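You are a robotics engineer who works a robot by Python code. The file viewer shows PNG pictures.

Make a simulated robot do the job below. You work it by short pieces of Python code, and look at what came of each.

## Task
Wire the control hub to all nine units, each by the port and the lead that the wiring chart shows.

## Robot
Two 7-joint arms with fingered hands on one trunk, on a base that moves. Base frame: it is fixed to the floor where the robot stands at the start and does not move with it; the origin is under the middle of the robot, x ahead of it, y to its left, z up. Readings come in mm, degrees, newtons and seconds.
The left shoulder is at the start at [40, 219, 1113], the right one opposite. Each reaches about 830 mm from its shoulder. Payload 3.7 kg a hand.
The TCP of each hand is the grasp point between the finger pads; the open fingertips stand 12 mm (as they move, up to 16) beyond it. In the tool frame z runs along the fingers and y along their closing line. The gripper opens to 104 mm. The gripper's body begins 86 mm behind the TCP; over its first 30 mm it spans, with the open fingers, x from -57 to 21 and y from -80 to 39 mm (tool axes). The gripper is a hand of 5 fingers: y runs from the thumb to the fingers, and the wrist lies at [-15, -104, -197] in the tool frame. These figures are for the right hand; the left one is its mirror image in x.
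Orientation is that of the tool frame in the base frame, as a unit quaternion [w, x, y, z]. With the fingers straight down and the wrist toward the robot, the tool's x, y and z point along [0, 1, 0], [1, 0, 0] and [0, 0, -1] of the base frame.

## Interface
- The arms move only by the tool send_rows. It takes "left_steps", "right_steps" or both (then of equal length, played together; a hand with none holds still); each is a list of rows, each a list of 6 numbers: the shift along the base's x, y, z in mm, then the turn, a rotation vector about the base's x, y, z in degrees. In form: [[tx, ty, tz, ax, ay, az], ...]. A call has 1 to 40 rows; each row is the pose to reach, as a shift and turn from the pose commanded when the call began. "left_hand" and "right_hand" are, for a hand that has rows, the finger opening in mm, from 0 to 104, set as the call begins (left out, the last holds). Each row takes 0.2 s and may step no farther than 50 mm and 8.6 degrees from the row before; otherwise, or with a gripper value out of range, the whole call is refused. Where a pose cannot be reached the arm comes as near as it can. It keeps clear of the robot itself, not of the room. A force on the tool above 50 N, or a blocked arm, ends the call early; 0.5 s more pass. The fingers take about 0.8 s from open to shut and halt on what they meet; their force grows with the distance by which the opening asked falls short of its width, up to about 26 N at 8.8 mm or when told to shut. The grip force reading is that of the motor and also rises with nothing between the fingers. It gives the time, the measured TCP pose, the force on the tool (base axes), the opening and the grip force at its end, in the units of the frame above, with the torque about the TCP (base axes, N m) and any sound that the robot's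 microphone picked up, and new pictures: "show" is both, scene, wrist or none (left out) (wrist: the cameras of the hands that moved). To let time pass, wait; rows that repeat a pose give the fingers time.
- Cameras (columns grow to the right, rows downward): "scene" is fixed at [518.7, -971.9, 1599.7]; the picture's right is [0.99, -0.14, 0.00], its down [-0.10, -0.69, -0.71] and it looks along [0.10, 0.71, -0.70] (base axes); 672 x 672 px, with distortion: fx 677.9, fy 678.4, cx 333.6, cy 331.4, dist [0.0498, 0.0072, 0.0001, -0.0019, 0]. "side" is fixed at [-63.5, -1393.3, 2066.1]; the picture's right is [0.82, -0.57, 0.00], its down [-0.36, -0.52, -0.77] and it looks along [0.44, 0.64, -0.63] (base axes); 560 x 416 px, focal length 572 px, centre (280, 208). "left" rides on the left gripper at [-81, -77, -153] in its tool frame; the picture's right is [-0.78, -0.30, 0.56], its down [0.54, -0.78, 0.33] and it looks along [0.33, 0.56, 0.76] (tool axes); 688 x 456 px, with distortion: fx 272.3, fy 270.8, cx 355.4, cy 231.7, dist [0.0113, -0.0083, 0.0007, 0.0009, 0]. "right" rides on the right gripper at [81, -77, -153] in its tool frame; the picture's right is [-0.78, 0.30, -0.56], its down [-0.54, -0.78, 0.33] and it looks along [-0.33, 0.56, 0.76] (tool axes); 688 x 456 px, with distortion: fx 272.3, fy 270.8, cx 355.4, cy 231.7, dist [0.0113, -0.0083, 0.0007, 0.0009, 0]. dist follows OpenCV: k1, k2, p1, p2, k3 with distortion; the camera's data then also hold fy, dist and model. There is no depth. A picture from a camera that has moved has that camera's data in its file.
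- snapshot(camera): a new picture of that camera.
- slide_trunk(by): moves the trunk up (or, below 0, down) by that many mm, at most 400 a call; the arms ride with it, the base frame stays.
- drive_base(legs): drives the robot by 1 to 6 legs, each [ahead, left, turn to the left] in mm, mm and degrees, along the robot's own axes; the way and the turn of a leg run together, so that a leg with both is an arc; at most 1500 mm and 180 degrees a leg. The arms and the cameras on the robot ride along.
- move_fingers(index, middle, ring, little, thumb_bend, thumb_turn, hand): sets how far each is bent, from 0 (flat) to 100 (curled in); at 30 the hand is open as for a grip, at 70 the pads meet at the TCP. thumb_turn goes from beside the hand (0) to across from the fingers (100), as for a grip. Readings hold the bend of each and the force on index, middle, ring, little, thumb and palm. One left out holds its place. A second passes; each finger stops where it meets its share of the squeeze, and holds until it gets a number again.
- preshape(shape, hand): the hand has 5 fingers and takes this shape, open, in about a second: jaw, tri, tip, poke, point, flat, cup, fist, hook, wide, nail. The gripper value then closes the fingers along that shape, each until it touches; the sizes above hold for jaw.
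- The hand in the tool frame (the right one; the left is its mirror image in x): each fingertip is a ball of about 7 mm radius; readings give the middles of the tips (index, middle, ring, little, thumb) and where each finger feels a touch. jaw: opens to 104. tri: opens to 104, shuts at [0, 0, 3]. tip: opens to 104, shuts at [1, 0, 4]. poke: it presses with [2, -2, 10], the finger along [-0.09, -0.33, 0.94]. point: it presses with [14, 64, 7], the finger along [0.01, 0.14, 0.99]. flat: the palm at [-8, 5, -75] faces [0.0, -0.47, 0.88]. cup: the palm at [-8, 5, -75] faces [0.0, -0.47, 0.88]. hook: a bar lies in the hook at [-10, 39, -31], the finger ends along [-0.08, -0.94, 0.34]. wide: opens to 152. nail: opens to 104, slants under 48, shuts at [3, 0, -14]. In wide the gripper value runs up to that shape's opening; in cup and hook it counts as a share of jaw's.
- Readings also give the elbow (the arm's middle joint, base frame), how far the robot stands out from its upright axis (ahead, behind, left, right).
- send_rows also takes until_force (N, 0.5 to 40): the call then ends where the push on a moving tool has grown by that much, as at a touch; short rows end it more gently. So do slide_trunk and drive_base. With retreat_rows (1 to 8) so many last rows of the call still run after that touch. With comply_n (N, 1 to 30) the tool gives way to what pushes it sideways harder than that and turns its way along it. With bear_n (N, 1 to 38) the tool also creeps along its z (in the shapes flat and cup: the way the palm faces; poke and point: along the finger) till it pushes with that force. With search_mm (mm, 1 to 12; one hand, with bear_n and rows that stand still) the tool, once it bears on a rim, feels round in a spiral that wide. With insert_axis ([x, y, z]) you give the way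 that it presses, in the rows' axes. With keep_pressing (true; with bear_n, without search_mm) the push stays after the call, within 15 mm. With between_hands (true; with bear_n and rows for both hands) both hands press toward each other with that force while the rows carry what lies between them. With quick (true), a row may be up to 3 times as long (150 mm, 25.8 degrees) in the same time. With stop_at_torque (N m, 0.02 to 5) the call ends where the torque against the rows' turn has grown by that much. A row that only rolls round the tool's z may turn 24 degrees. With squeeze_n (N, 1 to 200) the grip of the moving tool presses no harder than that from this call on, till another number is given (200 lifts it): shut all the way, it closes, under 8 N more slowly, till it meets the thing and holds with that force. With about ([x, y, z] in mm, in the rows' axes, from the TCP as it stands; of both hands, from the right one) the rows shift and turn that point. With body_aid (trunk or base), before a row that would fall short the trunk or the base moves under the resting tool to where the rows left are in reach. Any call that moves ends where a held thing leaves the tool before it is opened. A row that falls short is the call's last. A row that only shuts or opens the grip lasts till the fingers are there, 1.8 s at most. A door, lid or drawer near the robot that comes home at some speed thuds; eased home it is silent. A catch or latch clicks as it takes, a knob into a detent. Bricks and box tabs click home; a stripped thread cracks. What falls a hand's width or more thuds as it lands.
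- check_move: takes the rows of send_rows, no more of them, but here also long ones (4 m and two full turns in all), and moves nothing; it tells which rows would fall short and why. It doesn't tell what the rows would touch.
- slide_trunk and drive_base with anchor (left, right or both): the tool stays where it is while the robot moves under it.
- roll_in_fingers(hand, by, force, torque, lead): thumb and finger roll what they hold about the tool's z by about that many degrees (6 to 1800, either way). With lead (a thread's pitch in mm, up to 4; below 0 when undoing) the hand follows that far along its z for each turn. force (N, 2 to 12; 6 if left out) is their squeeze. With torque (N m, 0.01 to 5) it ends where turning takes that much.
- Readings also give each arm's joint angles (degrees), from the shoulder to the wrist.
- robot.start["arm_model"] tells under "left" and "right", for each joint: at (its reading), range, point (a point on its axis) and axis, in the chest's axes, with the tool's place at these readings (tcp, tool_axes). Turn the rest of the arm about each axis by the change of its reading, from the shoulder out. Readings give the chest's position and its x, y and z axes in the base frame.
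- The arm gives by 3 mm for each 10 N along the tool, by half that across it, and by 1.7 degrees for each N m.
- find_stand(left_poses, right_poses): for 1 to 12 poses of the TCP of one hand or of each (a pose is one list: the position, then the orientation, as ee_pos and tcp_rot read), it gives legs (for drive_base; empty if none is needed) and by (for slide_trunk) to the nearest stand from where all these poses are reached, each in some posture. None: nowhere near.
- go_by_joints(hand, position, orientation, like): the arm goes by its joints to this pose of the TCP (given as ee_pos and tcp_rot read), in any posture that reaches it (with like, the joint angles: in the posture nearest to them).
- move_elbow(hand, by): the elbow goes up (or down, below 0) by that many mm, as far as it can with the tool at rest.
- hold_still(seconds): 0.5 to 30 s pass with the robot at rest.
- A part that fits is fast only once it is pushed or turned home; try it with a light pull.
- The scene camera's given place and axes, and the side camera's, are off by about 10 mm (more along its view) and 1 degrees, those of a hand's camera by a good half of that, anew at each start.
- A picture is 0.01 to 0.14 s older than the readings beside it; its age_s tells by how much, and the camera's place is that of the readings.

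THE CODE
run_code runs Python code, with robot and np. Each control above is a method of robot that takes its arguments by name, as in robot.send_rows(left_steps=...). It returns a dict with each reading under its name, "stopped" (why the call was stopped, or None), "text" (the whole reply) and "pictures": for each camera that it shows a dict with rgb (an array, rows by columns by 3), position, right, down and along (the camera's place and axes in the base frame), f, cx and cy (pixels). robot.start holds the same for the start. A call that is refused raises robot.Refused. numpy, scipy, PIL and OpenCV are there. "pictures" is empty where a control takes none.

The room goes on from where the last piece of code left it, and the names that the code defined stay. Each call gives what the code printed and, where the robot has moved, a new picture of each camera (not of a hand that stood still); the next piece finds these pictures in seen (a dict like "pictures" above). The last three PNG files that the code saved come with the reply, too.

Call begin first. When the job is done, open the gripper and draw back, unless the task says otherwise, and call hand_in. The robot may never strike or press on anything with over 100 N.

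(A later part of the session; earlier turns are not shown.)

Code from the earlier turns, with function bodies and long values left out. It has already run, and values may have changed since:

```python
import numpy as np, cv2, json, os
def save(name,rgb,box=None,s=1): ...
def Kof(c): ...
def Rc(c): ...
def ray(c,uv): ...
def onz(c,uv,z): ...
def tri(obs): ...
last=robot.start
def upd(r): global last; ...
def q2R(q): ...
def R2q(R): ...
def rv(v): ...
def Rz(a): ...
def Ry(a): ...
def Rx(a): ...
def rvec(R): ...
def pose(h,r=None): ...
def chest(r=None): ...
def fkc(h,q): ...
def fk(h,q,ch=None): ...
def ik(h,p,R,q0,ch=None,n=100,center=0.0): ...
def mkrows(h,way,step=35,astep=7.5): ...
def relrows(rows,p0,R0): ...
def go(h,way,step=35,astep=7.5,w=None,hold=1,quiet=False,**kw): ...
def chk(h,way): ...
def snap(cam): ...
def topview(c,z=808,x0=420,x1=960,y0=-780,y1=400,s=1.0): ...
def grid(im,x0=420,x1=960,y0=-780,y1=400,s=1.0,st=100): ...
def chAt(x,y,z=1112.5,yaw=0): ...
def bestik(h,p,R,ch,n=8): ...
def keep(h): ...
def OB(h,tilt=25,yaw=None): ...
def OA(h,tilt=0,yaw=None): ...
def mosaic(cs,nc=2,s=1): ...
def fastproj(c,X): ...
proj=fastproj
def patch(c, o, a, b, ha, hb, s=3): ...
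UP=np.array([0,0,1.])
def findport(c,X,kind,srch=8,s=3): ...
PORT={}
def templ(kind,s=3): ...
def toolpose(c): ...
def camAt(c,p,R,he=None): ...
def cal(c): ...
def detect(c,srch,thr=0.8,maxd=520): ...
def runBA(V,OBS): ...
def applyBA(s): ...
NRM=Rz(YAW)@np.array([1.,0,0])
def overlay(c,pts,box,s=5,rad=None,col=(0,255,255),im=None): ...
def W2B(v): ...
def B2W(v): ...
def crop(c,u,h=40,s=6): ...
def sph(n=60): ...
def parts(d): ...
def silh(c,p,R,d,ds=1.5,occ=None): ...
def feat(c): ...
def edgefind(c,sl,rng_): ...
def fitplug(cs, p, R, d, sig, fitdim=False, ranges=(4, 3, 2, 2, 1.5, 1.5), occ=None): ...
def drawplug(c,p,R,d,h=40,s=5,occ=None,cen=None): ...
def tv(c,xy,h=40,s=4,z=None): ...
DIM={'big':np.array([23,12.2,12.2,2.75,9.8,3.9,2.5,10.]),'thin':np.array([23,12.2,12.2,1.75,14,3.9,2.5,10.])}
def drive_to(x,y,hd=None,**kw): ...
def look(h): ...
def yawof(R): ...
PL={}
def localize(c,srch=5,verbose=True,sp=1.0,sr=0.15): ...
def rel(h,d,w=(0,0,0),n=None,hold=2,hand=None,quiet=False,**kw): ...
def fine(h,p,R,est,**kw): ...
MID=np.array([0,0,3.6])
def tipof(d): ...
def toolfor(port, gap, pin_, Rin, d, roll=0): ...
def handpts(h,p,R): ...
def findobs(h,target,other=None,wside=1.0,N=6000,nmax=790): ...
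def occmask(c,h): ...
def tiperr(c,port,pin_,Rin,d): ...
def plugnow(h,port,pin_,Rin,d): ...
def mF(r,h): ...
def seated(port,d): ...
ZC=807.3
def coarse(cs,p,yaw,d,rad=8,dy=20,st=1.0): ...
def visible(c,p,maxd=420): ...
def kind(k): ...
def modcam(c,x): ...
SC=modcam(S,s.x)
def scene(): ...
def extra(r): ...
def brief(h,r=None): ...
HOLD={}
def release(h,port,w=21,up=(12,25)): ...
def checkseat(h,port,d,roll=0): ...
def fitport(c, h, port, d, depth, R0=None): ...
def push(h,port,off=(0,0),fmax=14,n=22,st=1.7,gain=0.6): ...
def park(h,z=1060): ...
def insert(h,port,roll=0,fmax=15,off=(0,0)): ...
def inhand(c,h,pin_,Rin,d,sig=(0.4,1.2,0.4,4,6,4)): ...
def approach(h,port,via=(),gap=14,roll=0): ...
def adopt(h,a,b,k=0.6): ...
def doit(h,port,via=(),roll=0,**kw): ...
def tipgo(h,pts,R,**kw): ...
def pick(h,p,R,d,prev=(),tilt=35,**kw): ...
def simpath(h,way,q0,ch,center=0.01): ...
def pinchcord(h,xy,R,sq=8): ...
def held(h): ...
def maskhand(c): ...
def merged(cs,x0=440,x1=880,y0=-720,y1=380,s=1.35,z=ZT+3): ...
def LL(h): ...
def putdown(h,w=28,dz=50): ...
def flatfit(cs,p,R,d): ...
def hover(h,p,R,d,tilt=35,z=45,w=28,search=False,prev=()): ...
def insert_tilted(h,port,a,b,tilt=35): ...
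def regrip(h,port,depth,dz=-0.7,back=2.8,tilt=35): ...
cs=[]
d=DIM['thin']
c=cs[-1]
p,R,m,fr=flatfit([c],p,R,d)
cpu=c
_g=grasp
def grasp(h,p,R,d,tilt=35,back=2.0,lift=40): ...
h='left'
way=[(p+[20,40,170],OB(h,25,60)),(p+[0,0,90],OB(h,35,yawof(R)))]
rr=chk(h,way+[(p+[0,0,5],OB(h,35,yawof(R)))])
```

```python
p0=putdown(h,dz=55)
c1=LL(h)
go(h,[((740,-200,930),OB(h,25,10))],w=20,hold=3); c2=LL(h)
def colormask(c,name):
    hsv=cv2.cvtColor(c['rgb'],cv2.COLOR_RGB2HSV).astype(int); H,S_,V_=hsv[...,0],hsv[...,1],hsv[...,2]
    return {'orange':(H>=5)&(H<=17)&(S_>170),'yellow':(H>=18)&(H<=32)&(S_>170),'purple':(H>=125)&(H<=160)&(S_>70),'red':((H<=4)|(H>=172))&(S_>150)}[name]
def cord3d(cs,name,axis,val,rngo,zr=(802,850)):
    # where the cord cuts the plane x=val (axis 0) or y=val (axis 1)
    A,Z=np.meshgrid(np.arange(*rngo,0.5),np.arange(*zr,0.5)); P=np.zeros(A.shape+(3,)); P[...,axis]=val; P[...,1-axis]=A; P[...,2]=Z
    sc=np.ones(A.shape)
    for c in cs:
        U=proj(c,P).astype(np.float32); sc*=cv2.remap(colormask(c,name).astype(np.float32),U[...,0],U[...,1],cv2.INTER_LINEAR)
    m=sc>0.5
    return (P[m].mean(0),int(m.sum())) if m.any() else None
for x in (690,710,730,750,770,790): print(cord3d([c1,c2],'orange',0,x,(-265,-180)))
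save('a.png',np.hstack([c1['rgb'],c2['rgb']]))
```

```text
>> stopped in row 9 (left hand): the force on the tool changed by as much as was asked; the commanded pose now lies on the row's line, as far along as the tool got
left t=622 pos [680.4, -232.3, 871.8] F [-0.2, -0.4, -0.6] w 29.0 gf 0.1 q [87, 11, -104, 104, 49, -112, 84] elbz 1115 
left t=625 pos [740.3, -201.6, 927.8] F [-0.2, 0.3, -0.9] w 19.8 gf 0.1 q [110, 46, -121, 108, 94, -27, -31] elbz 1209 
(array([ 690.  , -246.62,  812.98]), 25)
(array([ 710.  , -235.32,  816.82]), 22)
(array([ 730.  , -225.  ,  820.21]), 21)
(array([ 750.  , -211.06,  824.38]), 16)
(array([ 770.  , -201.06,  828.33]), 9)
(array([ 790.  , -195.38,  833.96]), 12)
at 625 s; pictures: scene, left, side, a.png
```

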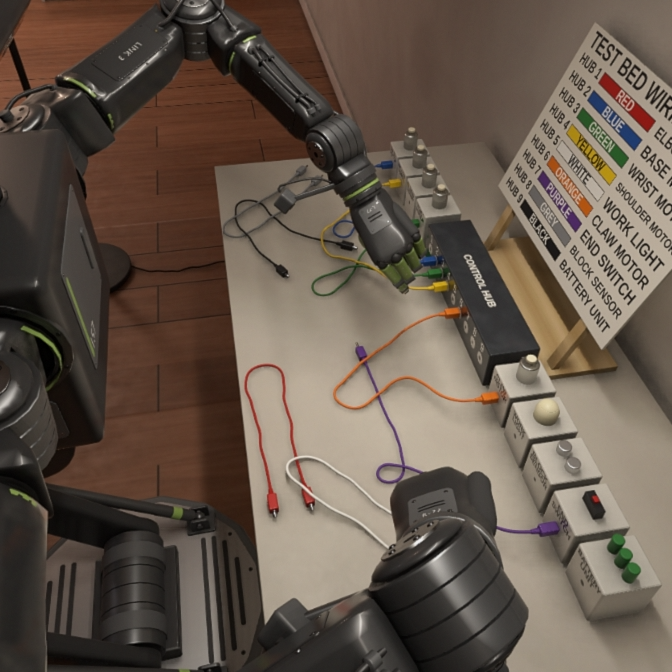

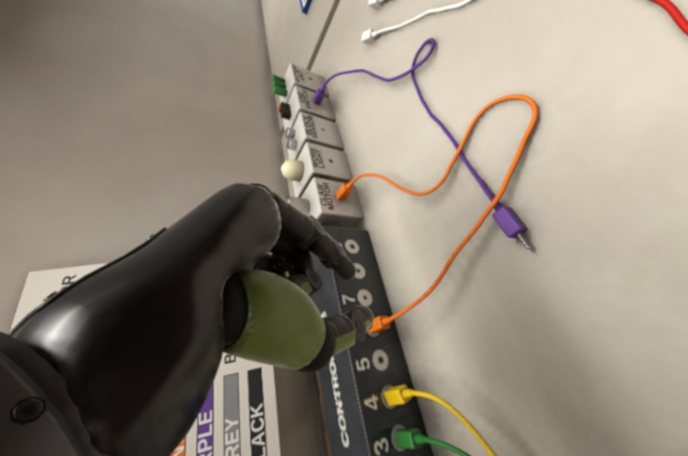

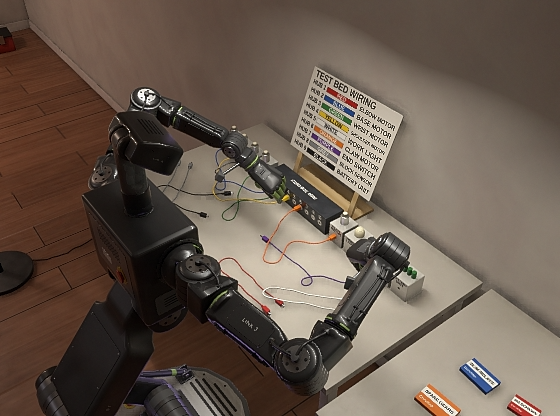

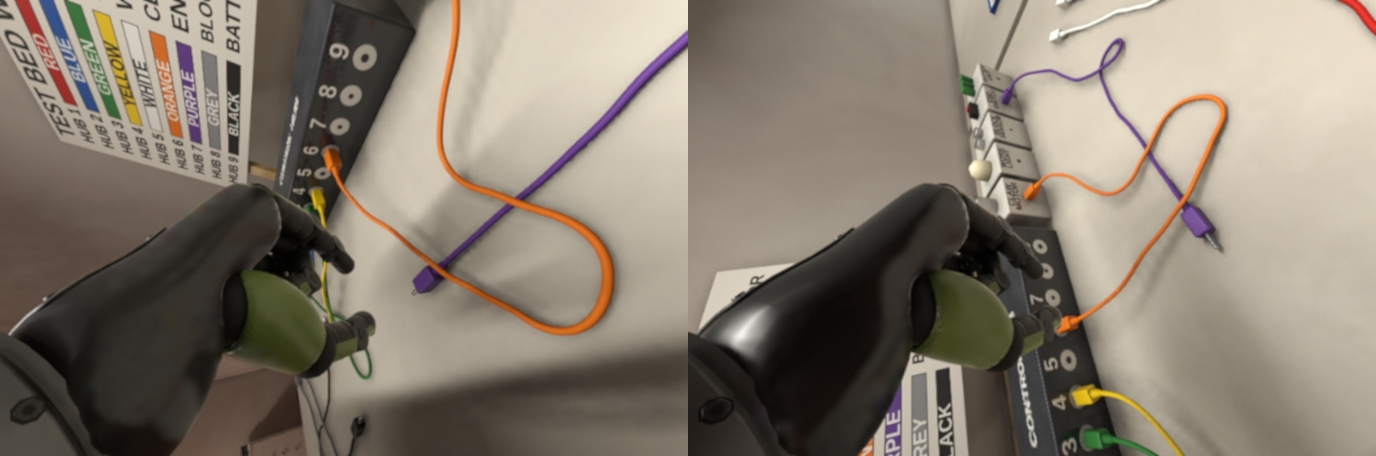

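```python
for x in (675,668,660,652,644,636): print(cord3d([c1,c2],'orange',0,x,(-305,-240)))
for y in (-300,-310,-320): print(cord3d([c1,c2],'orange',1,y,(610,660)))
p,R=coarse([c1,c2],np.array([681,-230,ZC]),98,d,rad=5,dy=12); p,R,m,fr=flatfit([c1,c2],p,R,d); print(p,yawof(R),m,fr)
```

```text
(array([ 675.  , -259.39,  816.14]), 74)
(array([ 668.  , -270.41,  820.91]), 63)
(array([ 660.  , -275.21,  816.62]), 63)
(array([ 652.  , -281.04,  814.12]), 62)
(array([ 644.  , -283.47,  805.89]), 63)
(array([ 636.  , -290.19,  804.72]), 59)
(array([ 635.04, -300.  ,  815.02]), 81)
(array([ 629.96, -310.  ,  818.66]), 355)
(array([ 630.21, -320.  ,  804.04]), 45)
[ 680.89 -231.95  807.3 ] 98.52339139490913 0.2451835421703648 0.8133333333333334
at 625 s; pictures: none, as the robot has not moved
```

```python
go(h,[(p+[0,0,90],OB(h,35,yawof(R)))],w=25)
ims=[hover(h,p,R,d,w=25,prev=[c1,c2])[2]]
ims+=_g(h,p,R,d,35,0.5,4)
if held(h):
    Rt=OB(h,33,65); z=pose(h)[0][2]
    go(h,[((720,-232,z+1),OB(h,34,80)),((755,-248,z+1),Rt),((760,-262,z+1),Rt)],step=10,astep=4)
    p0=putdown(h,w=26,dz=45)
    c1=LL(h); go(h,[((750,-250,930),OB(h,25,30))],hold=3); c2=LL(h)
    save('a.png',np.hstack([c1['rgb'],c2['rgb']]))
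```

```text
left t=628 pos [680.8, -231.0, 898.1] F [0.2, 0.5, -0.7] w 25.2 gf 0.1 q [98, 10, -111, 106, 59, -106, 89] elbz 1170 
left t=629 pos [680.3, -236.1, 853.1] F [-0.1, -0.6, -0.3] w 25.2 gf 0.0 q [92, 8, -114, 102, 55, -104, 90] elbz 1143 
hover fit [ 680.77 -232.01  807.3 ] 98.8 0.26 0.82
   >> stopped in row 7 (left hand): the force on the tool changed by as much as was asked; the commanded pose now lies on the row's line, as far along as the tool got
at grasp, off by [ 0.18 -1.23  0.12]
prior in hand [-1.11 -0.7   5.59] w 4.2 [22.6, 0.0, 0.0, 0.0, 19.8, 0.0]
left t=637 pos [681.9, -233.2, 816.5] F [-1.3, -1.0, -0.3] w 3.5 gf 8.8 q [89, 7, -118, 100, 52, -101, 93] elbz 1122 
inhand shift [-0.41 -1.13 -0.58] turn [-1.49 -3.17  0.09] fit 0.26 0.85
left t=640 pos [758.9, -261.8, 817.4] F [-0.5, -0.3, 0.1] w 3.5 gf 8.9 q [91, 13, -119, 98, 37, -74, 67] elbz 1131 
   >> stopped in row 5 (left hand): the force on the tool changed by as much as was asked; the commanded pose now lies on the row's line, as far along as the tool got
left t=645 pos [760.0, -261.8, 859.3] F [-0.4, 0.0, -0.3] w 28.8 gf 0.0 q [95, 15, -115, 102, 41, -76, 63] elbz 1153 
left t=646 pos [750.3, -250.3, 928.0] F [-0.5, 0.6, 0.0] w 28.8 gf 0.1 q [109, 34, -117, 111, 58, -40, 25] elbz 1214
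at 646 s; pictures: scene, left, side, a.png
```

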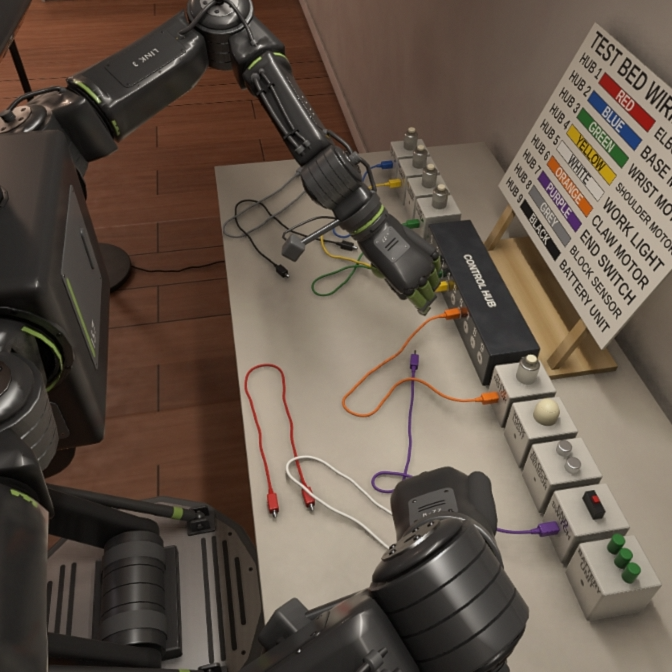

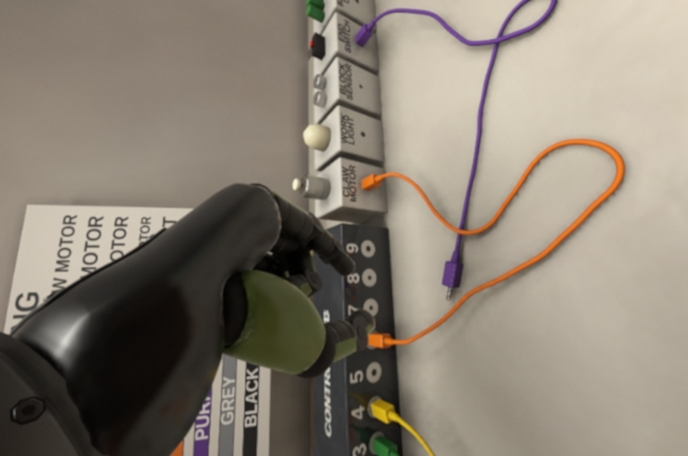

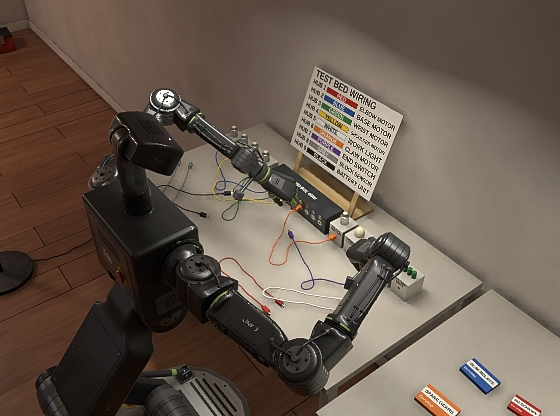

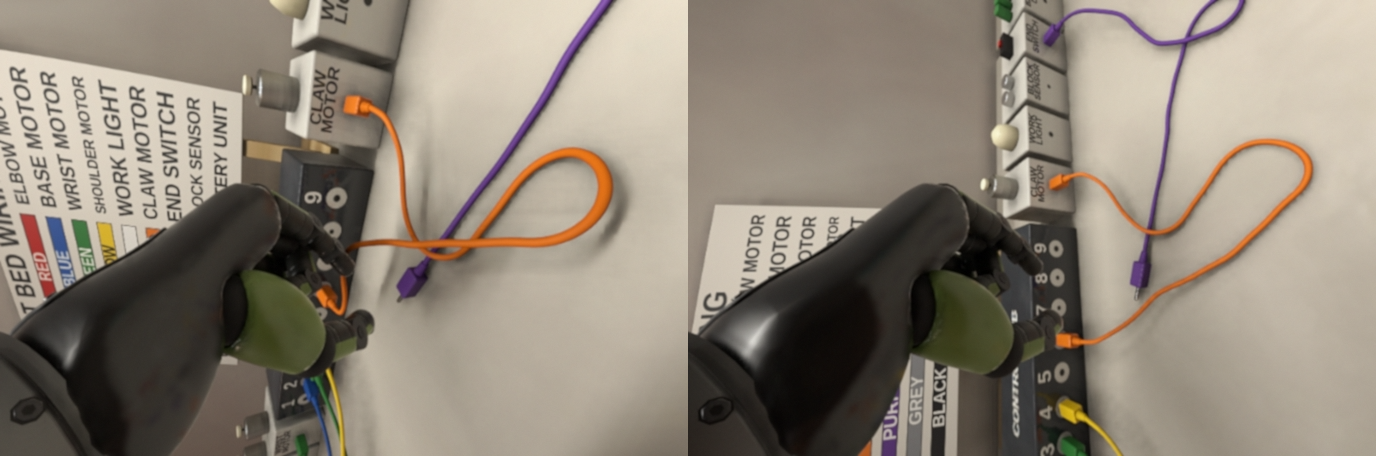

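```python
p,R=coarse([c1,c2],np.array([762,-260,ZC]),76,d,rad=7,dy=20); p,R,m,fr=flatfit([c1,c2],p,R,d); print(p,yawof(R),m,fr)
go(h,[(p+[0,-5,85],OB(h,35,yawof(R)))],w=25)
ims=pick(h,p,R,d,[c1,c2],w=25)
if held(h):
    pin_,Rin,_=HOLD[h]; T,Rt=toolfor('h7',14,pin_,Rin,d)
    go(h,[((775,-255,862),OB(h,35,40)),(T+[-10,-8,18],Rt),(T,Rt)],step=15,astep=5,hold=3)
    a,b,im=inhand(LL(h),h,*HOLD[h]); ims.append(im); print(last[h+'_fingertips'])
save('a.png',mosaic(ims,4))
```

```text
[ 761.66 -260.11  807.31] 73.34685674942568 0.37008160015198577 0.7676056338028169
left t=648 pos [760.5, -263.8, 894.3] F [-0.3, 0.3, 0.3] w 23.3 gf 0.1 q [100, 11, -114, 99, 48, -83, 67] elbz 1178 
left t=649 pos [762.3, -264.1, 852.2] F [0.1, 0.1, -0.2] w 23.3 gf 0.0 q [95, 9, -118, 96, 44, -81, 69] elbz 1155 
hover fit [ 761.67 -260.37  807.3 ] 73.1 0.34 0.8
   >> stopped in row 8 (left hand): the force on the tool changed by as much as was asked; the commanded pose now lies on the row's line, as far along as the tool got
at grasp, off by [-2.61 -1.12  0.41]
prior in hand [ 2.44 -0.7   8.06] w 8.2 [21.2, 0.0, 0.1, 0.0, 17.7, 0.1]
left t=657 pos [760.3, -263.8, 852.0] F [-0.3, 0.3, 0.0] w 10.0 gf 10.2 q [92, 10, -114, 96, 42, -84, 67] elbz 1140 
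inhand shift [-1.   -0.84 -0.76] turn [-4.45  0.07  6.89] fit 0.28 0.92
left t=661 pos [806.0, -231.2, 840.3] F [-0.8, 0.5, -0.2] w 8.7 gf 9.2 q [106, 26, -140, 91, 38, 3, 19] elbz 1205 
inhand shift [-0.22 -0.83 -0.24] turn [ 0.23 -3.57  3.27] fit 0.23 0.84
[[-0.9, 11.0, 4.0], [8.0, -2.2, -59.3], [26.2, -4.6, -66.3], [37.0, -5.3, -71.4], [-0.5, -11.9, 2.1]]
at 661 s; pictures: scene, left, side, a.png
```

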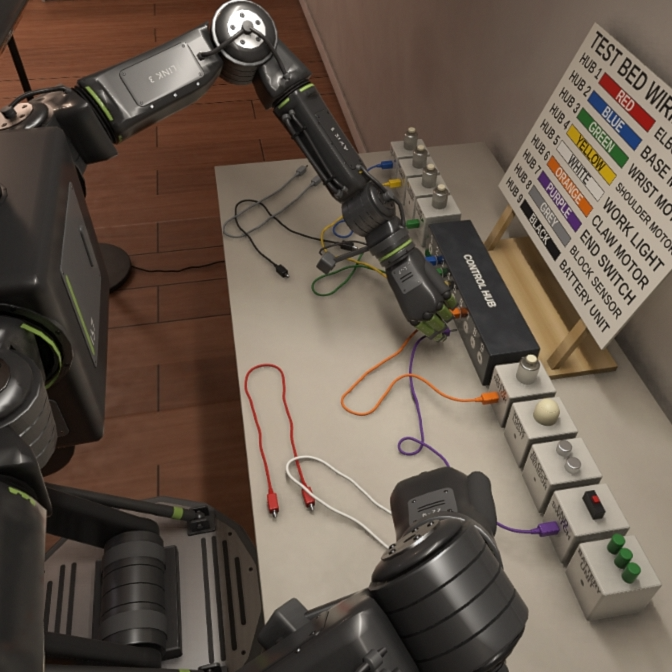

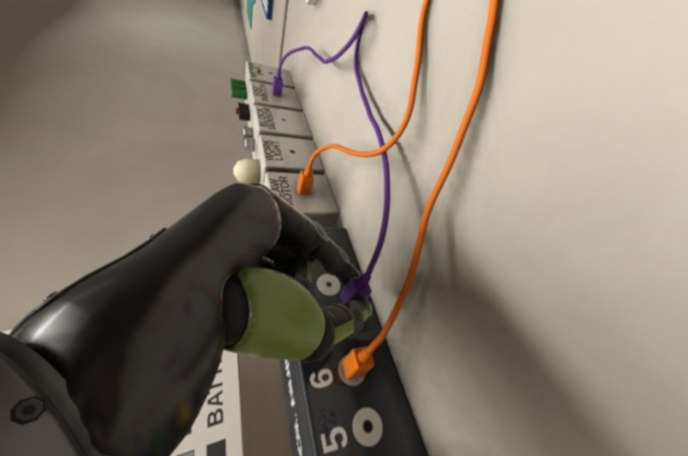

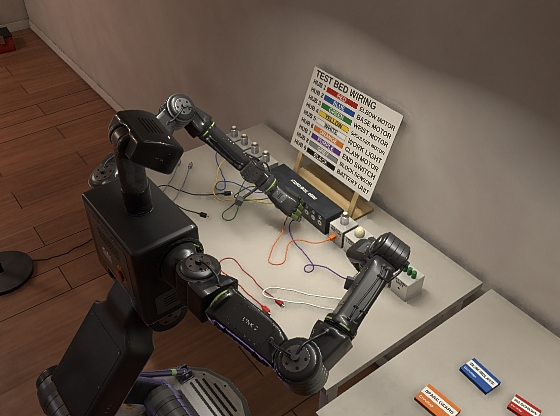

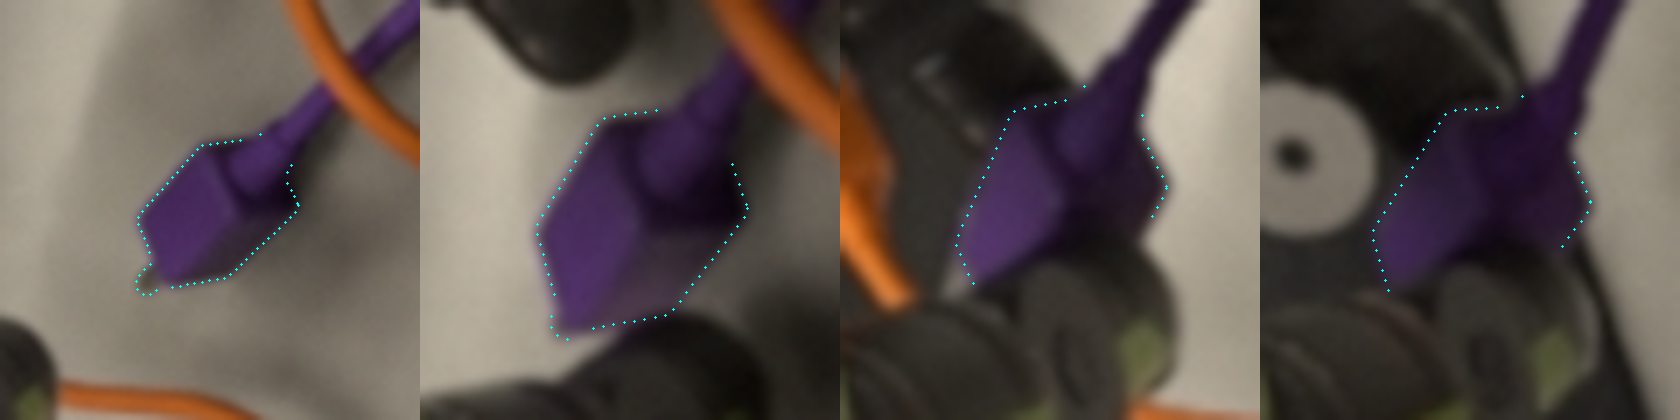

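```python
r=rel(h,-NRM*6,n=1,quiet=True)
r=upd(robot.move_elbow(hand=h,by=-120)); extra(r); brief(h)
def finish(h,port,**kw):
    d=HOLD[h][2]; a,b,im=inhand(LL(h),h,*HOLD[h]); ims=[im]
    if np.abs(rvec(HOLD[h][1].T@b)[1:]).max()>8: print('plug turned; stop'); return ims
    adopt(h,a,b)
    if insert(h,port): ims.append(release(h,port,**kw))
    else:
        c=LL(h); pw,Rw,e1,e2,an,fr,oc=fitport(c,h,port,d,4); print(e1,e2,an,fr); ims.append(drawplug(c,pw,Rw,d,30,7,oc))
    return ims
save('a.png',np.hstack(finish(h,'h7',w=17)))
```

```text
>> left hand out of reach, approached as far as the arm can: row 1
left t=667 pos [799.4, -230.8, 839.8] F [0.2, 1.2, -0.3] w 7.1 gf 9.3 q [96, 35, -123, 93, -88, 12, 133] elbz 1154 
  (localize refused [ 1.23 -0.08  2.21 -0.02 -0.02  0.04] )
inhand shift [-0.09 -0.95  0.03] turn [ 1.38 -5.36  4.61] fit 0.19 0.85
   >> heard: snap
[[ -1.1   0.3   1.7   3.1   5.2   6.1   6.9   9.    9.6   9.9  11.4  11.9  12.8  15.8  16.9  17.7]
 [ -0.1  -1.   -0.4  -0.5  -0.6  -0.4   0.4   0.1  -0.1   0.2  -0.1  -0.6  -0.8  -0.8  -0.5  -0.6]
 [ -0.8   0.1   0.2   0.5   0.2   0.5   0.4   0.3   0.3   0.4   0.3  -0.3  -0.2  -0.2   0.2  -0.3]
 [  0.5  -0.1  -0.3  -0.7  -1.7  -2.9  -3.9  -2.9  -4.3  -5.4  -7.   -7.8  -9.1  -8.4  -8.5 -11.7]
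 [ -0.2   0.3  -0.   -0.2  -0.3  -0.5  -0.4  -0.3  -0.4  -1.   -1.2  -1.   -1.6  -1.2  -1.8  -1.9]
 [  0.1  -0.2   0.1  -0.3  -0.1  -0.3  -0.1   0.2   0.4   0.2   0.3   1.3   1.1   1.3   0.7   2.2]]
snap
opened [-0.81 -1.82  0.28] [0.2, 0.0, 0.0, 0.0, 1.6, 0.1]
left t=689 pos [803.4, -225.1, 891.0] F [0.3, -0.2, -0.6] w 17.9 gf 0.0 q [97, 38, -113, 91, -69, 25, 115] elbz 1161 
seat h7 [-0.68  0.09  0.02] [ 4.7  -0.54 -0.09] 0.3 0.89
at 689 s; pictures: scene, left, side, a.png
```

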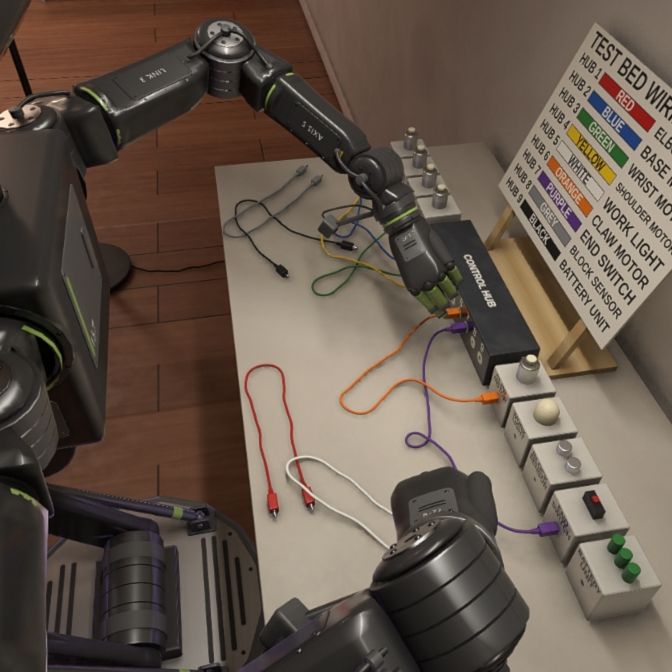

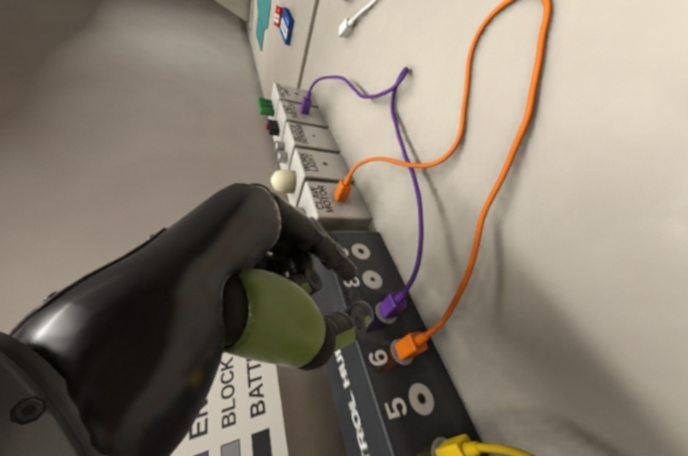

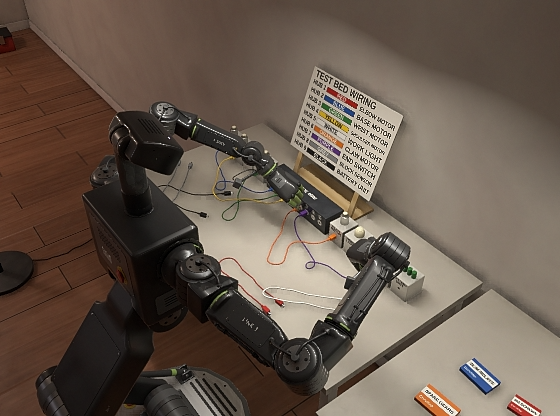

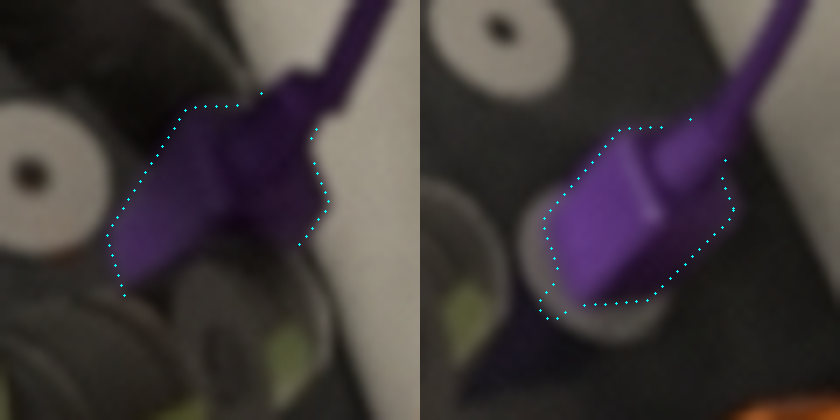

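```python
go('left',[((770,-200,980),None),((680,-20,1070),OB('left',20,0))])
p,R=pose('left'); q,e,ea,_=ik('left',p,R,[82,77,-57,96,121,-86,-75]); print(q,e)
try:
    r=upd(robot.go_by_joints(hand='left',position=p.tolist(),orientation=R2q(R),like=q.tolist())); extra(r); brief('left')
except robot.Refused as ex: print(ex)
drive_to(275,-320,hd=2)
h='right'; d=DIM['big']; p,R=PL['whA']
r=go(h,[(p+[-20,10,110],OB(h,30,yawof(R)-10))],w=28,hold=3)
c=LL(h); p,R=coarse([c],p,yawof(R),d,rad=4,dy=8); p,R,m,fr=flatfit([c],p,R,d); print(p,yawof(R),m,fr)
ims=pick(h,p,R,d,[c]); save('a.png',np.hstack(ims)); print(held(h))
```

```text
left t=692 pos [677.8, -18.1, 1070.5] F [0.0, -0.2, -0.8] w 17.9 gf 0.0 q [122, 71, -106, 96, -50, 72, 104] elbz 1196 
[ 83.67  68.66 -57.95  96.09 116.65 -83.71 -68.12] 8.35702192094192e-07
left t=698 pos [678.6, -17.2, 1069.7] F [0.2, 1.0, -0.4] w 17.9 gf 0.0 q [82, 68, -56, 96, 116, -85, -67] elbz 1125 
base [273.0, -323.2, 3.4] None chest [275.4, -321.3, 1132.8]
right t=702 pos [713.3, -577.3, 917.5] F [0.0, 0.1, -0.1] w 25.9 gf 0.0 q [69, 73, -76, 138, 38, -75, 30] elbz 1098 
[ 735.67 -586.75  807.3 ] -47.69871017593484 0.2544632328982835 0.7678571428571429
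right t=704 pos [735.8, -581.3, 850.5] F [0.1, -0.6, 0.2] w 25.9 gf 0.1 q [60, 72, -83, 131, 20, -60, 28] elbz 1080 
hover fit [ 735.96 -586.75  807.3 ] -47.7 0.38 0.8
   >> stopped in row 7 (right hand): the force on the tool changed by as much as was asked; the commanded pose now lies on the row's line, as far along as the tool got
at grasp, off by [-0.82  1.47  0.78]
prior in hand [-0.72 -0.7   7.45] w 4.5 [22.4, 0.0, 0.0, 0.0, 19.4, 0.1]
right t=712 pos [732.4, -581.7, 851.0] F [-0.5, 0.8, -0.3] w 5.0 gf 9.3 q [59, 72, -82, 132, 20, -60, 27] elbz 1077 
inhand shift [-0.95  0.25 -0.15] turn [-0.25 -2.88 -6.44] fit 0.25 0.89
True
at 712 s; pictures: scene, right, left, side, a.png
```

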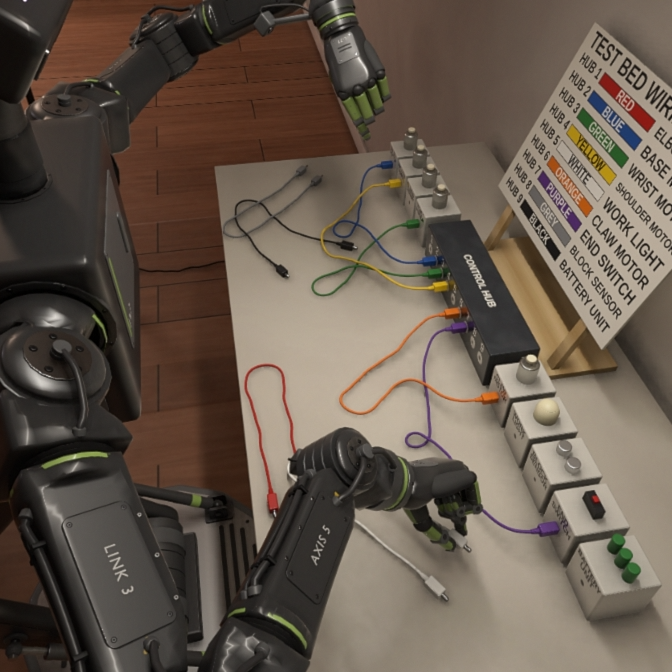

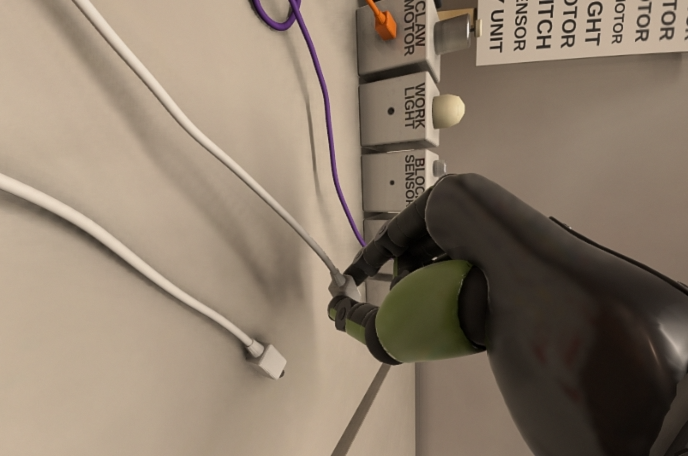

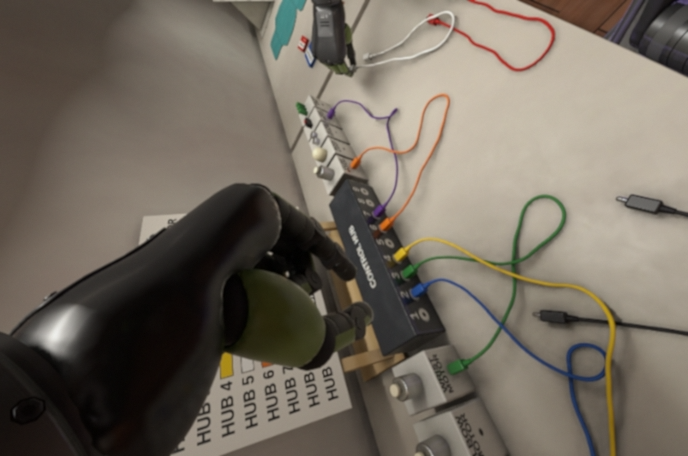

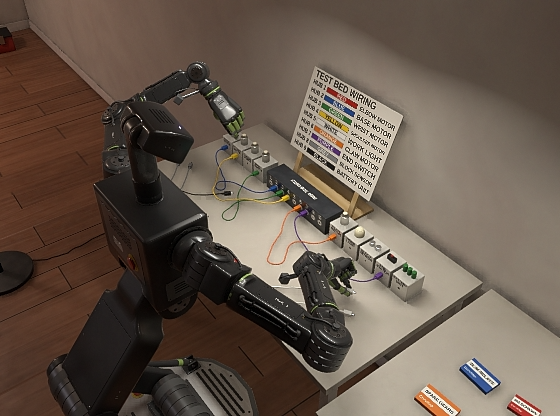

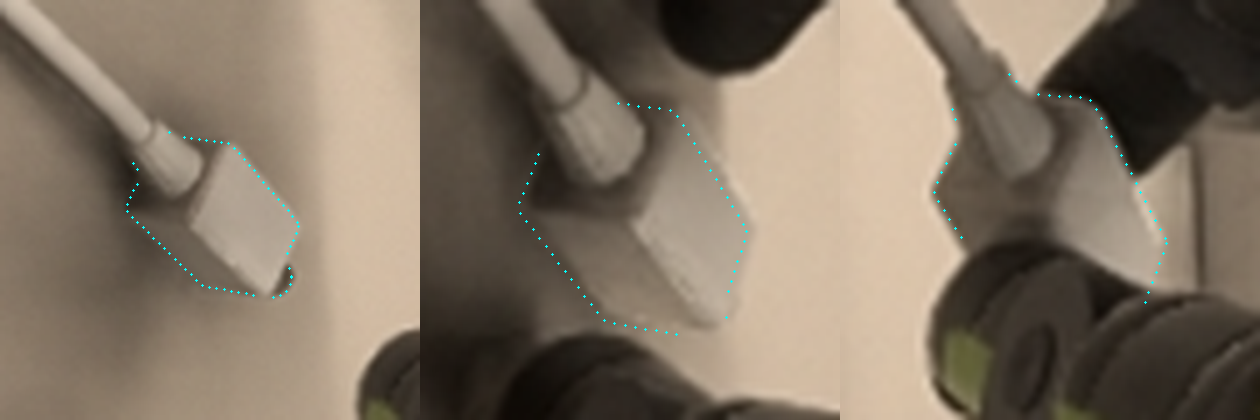

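```python
print(last[h+'_fingertips'])
a,b,im=approach(h,'h5',[((700,-500,890),OB(h,35,-15)),((700,-300,900),OB(h,35,15)),((760,-170,885),OB(h,35,10))],gap=18); print(last[h+'_fingertips'])
save('a.png',im)
```

```text
[[1.6, 9.0, 4.8], [-8.7, -2.3, -59.0], [-25.4, -4.4, -65.9], [-36.4, -6.0, -69.9], [2.0, -13.3, 3.2]]
right t=719 pos [805.4, -161.4, 843.0] F [0.0, -0.7, 0.7] w 3.9 gf 9.2 q [72, 9, -88, 84, 46, -44, -14] elbz 1036 
inhand shift [ 0.01 -0.14  0.68] turn [-6.81 -3.9   1.29] fit 0.16 0.9
[[1.6, 9.0, 4.8], [-8.7, -2.3, -59.0], [-25.4, -4.4, -65.9], [-36.4, -6.0, -69.9], [-0.7, -13.0, 3.5]]
at 719 s; pictures: scene, right, side, a.png
```

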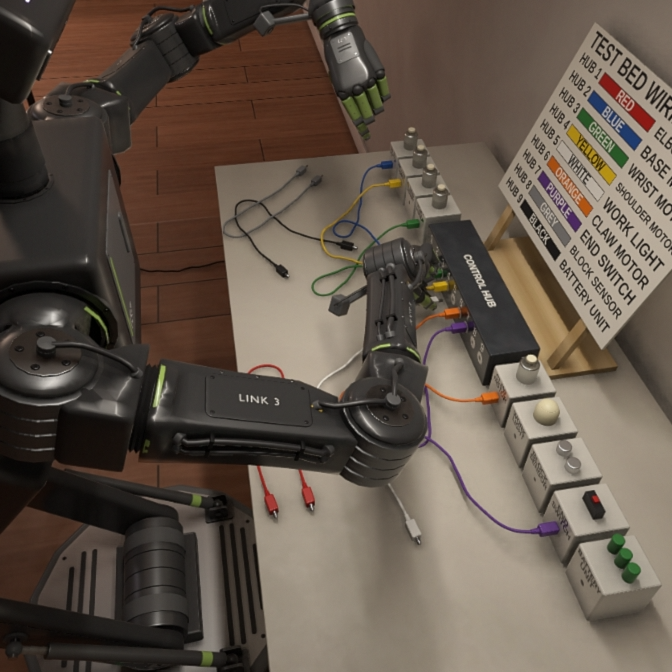

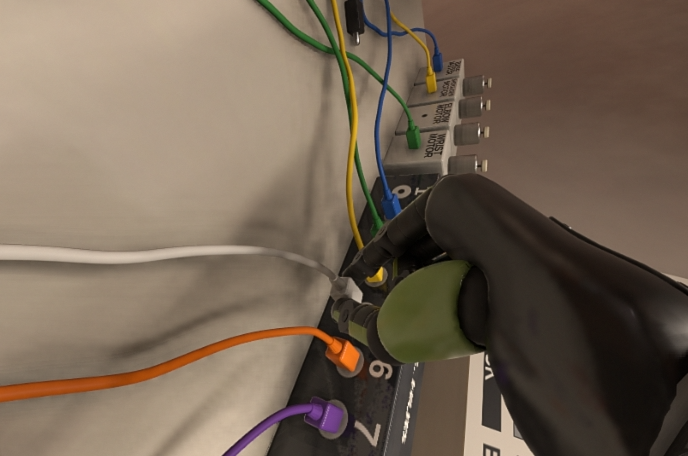

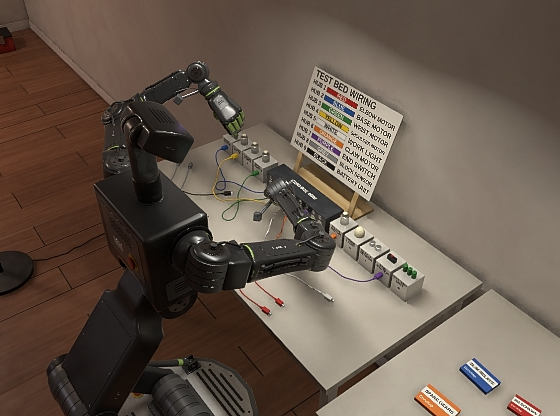

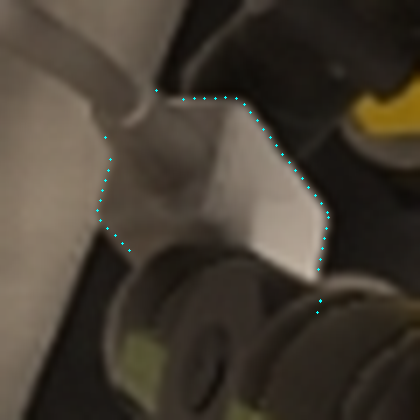

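```python
save('a.png',np.hstack(finish(h,'h5',w=16)))
```

```text
inhand shift [-0.21  0.02  0.18] turn [-4.24 -3.54 -2.97] fit 0.13 0.89
   >> heard: snap
[[ -1.5   0.6   1.7   3.9   4.3   4.9   6.4   6.9   7.4   9.8  11.2  12.1]
 [  0.1   0.3   0.6   0.5   0.5   0.5   1.5   1.    0.2   0.    0.4   0.9]
 [ -0.2   0.4  -0.1   0.5   0.2  -0.5   0.1   0.7   0.9   0.2   0.3  -0.1]
 [ -0.1  -0.5  -1.1  -2.4  -4.2  -5.2  -7.1  -7.8  -9.2  -8.8  -9.5 -12. ]
 [ -0.4  -0.3   0.3   0.3   0.   -0.   -0.3   1.2   1.    1.1   1.3   1.4]
 [ -0.2  -0.4   0.1   0.    0.3   0.4   1.1   0.8   0.7   0.6   0.2  -0.2]]
snap
opened [-0.46  0.31  0.02] [0.7, 0.0, 0.0, 0.0, 0.0, 0.1]
right t=738 pos [797.2, -160.8, 888.7] F [0.3, -0.6, -0.1] w 17.6 gf 0.0 q [77, 11, -86, 87, 56, -46, -17] elbz 1064 
seat h5 [-0.95 -0.82  0.01] [-5.89 -0.36  0.47] 0.43 0.73
at 738 s; pictures: scene, right, side, a.png
```

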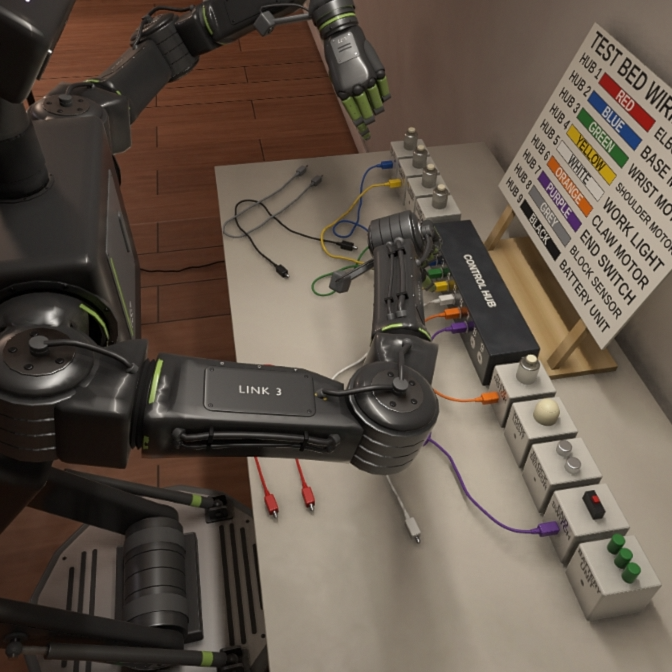

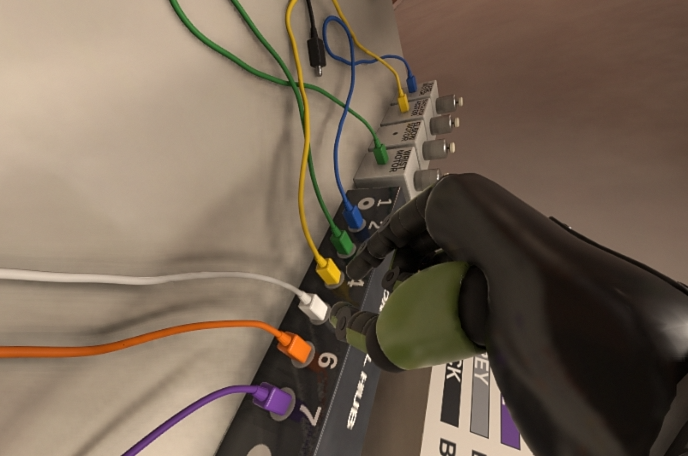

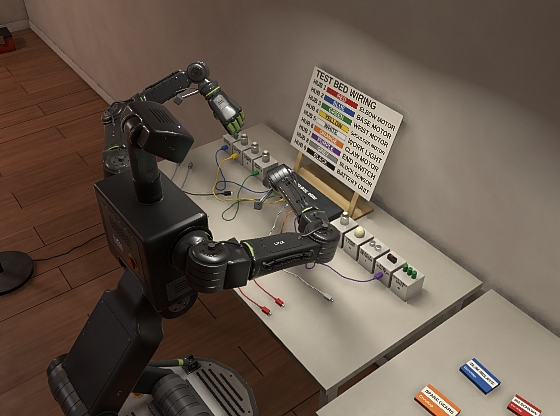

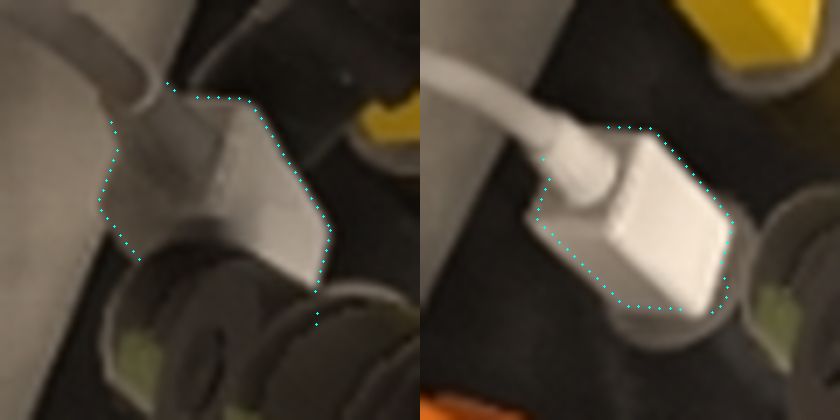

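```python
p0=onz(SC,(413.5,528),ZC); y0=yawof(np.c_[onz(SC,(419,542),ZC)-onz(SC,(404,508),ZC),np.zeros(3),np.zeros(3)]); print(p0,y0)
way=[((760,-250,950),OB(h,30,0)),(p0+[0,10,115],OB(h,30,y0-5))]
rr=chk(h,way+[(p0+[0,0,5],OB(h,35,y0))])
if 'every row' not in rr['text']: drive_to(215,-300)
go(h,way,w=28,hold=3)
c=LL(h); p,R=coarse([c],p0,y0,d,rad=8,dy=16); p,R,m,fr=flatfit([c],p,R,d); print(p,yawof(R),m,fr)
ims=pick(h,p,R,d,[c]); print(held(h),last[h+'_fingertips'])
save('a.png',np.hstack(ims))
```

```text
[ 694.82 -543.3   807.3 ] -80.37742116756762
every row is in reach
right fingertips at the last pose, as now bent (base frame): [[710.0, -542.0, 811.0], [688.0, -524.0, 859.0], [686.0, -532.0, 875.0], [686.0, -538.0, 886.0], [680.0, -547.0, 812.0]]
right t=742 pos [696.5, -532.8, 924.0] F [0.3, 0.1, -0.4] w 28.1 gf 0.0 q [78, 48, -84, 135, 38, -112, 64] elbz 1090 
[ 693.36 -542.67  807.3 ] -79.69554388758895 0.25664450984507525 0.9032258064516129
right t=744 pos [693.5, -540.0, 852.8] F [-1.0, 0.8, 0.6] w 28.1 gf 0.1 q [71, 49, -96, 133, 23, -106, 63] elbz 1063 
hover fit [ 693.53 -542.73  807.3 ] -80.0 0.3 0.82
   >> stopped in row 7 (right hand): the force on the tool changed by as much as was asked; the commanded pose now lies on the row's line, as far along as the tool got
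at grasp, off by [-1.07 -0.35 -0.31]
prior in hand [-1.58 -0.7   6.75] w 8.4 [11.5, 0.0, 0.1, 0.0, 8.7, 0.0]
right t=752 pos [692.1, -537.2, 853.2] F [0.0, -0.3, -0.2] w 9.6 gf 9.1 q [70, 48, -94, 133, 22, -107, 63] elbz 1056 
inhand shift [-1.82  0.31 -0.71] turn [ 0.12  0.86 -6.46] fit 0.3 0.88
True [[1.3, 11.1, 3.4], [-7.8, -1.3, -58.2], [-25.8, -3.3, -66.4], [-36.5, -5.3, -70.1], [2.7, -12.0, 3.1]]
at 752 s; pictures: scene, right, side, a.png
```

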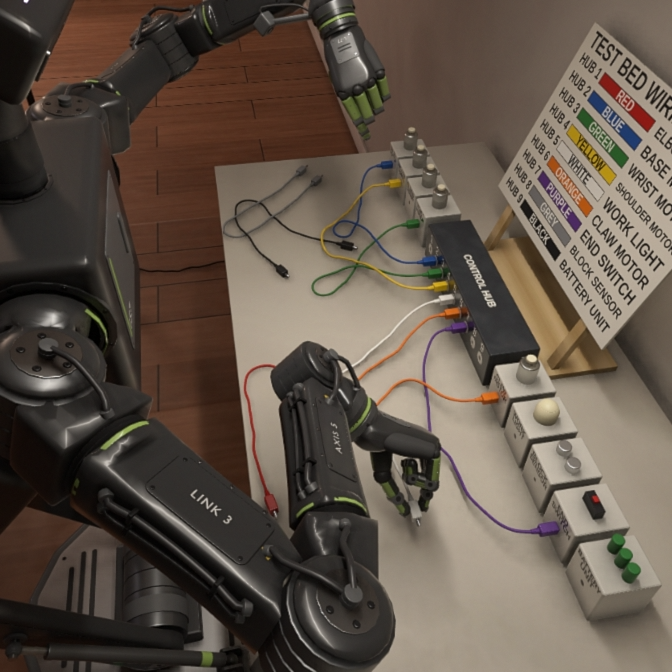

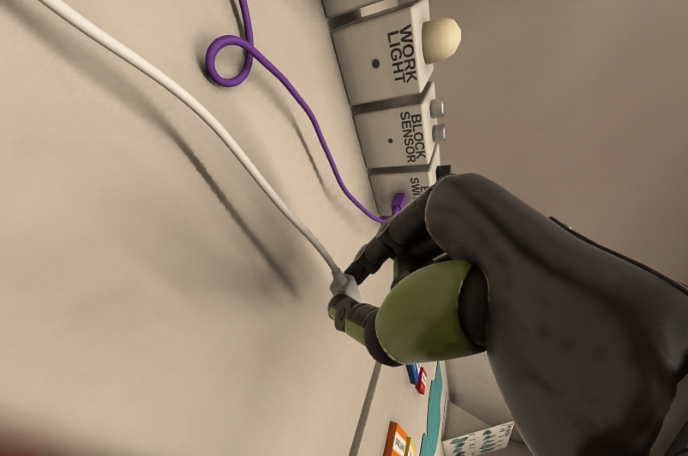

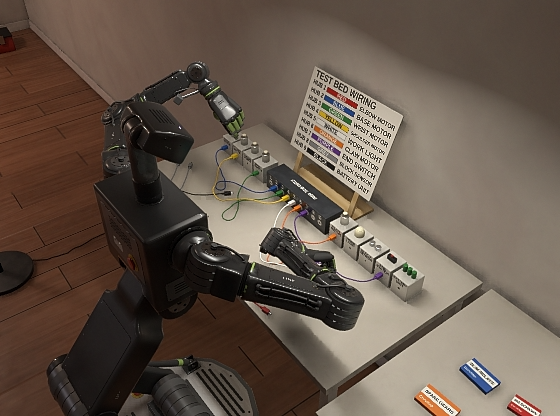

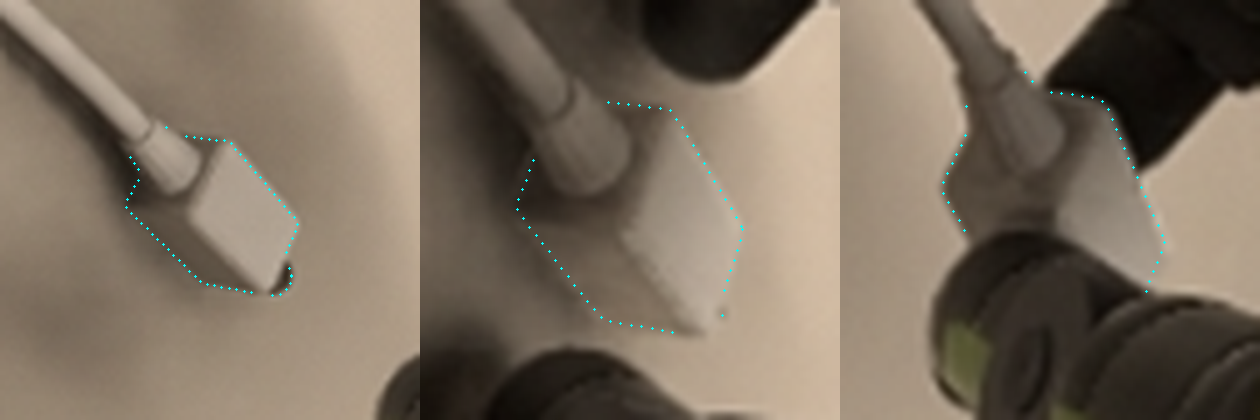

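```python
a,b,im=approach(h,'light',[((730,-490,880),OB(h,35,-40))],gap=16); print(last[h+'_fingertips'])
save('a.png',np.hstack([im]+finish(h,'light')))
```

```text
right t=756 pos [817.8, -443.1, 840.0] F [-0.4, 0.2, 0.1] w 9.4 gf 8.8 q [89, 52, -112, 103, 81, -19, -46] elbz 1122 
inhand shift [-0.42  0.73 -0.2 ] turn [-4.28 -2.73 -2.77] fit 0.24 0.95
[[1.3, 11.1, 3.4], [-7.8, -1.3, -58.2], [-25.8, -3.3, -66.4], [-36.5, -5.3, -70.1], [0.0, -12.0, 1.8]]
inhand shift [-0.45  0.72 -0.19] turn [-4.22 -2.76 -2.71] fit 0.24 0.95
   >> heard: snap
[[ -2.1  -1.1   1.1   3.8   4.2   5.2   6.    6.2   6.7   7.6  10.7  11.5  11.9]
 [  0.6  -0.4  -0.1  -1.2   1.8   1.1   1.5   0.7   0.5  -0.3  -0.9  -0.6  -0.4]
 [ -0.3  -0.4   0.5  -0.1   0.    0.1  -0.9   0.1   0.5   0.2   0.3  -0.2  -0.7]
 [ -0.2   0.2  -0.6  -1.5  -2.3  -4.3  -7.4  -7.6  -8.4 -10.   -8.3  -9.6 -11.5]
 [  0.4   0.1   0.4  -0.7   0.3   2.2   1.9   3.4   3.    1.4   0.8   0.4   0.8]
 [  0.3   0.   -0.4   0.3  -0.5  -0.5   0.5   0.4  -0.4   0.3  -0.7  -0.2   0.5]]
snap
opened [-0.35  0.34 -0.01] [0.0, 0.1, 0.0, 0.0, 0.0, 0.0]
right t=776 pos [807.6, -442.4, 889.1] F [-0.1, 0.5, 0.1] w 22.6 gf 0.0 q [93, 55, -108, 106, 93, -27, -54] elbz 1140 
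seat light [-0.79  0.06  0.16] [-6.69  0.63 -0.4 ] 0.41 0.71
at 776 s; pictures: scene, right, side, a.png
```

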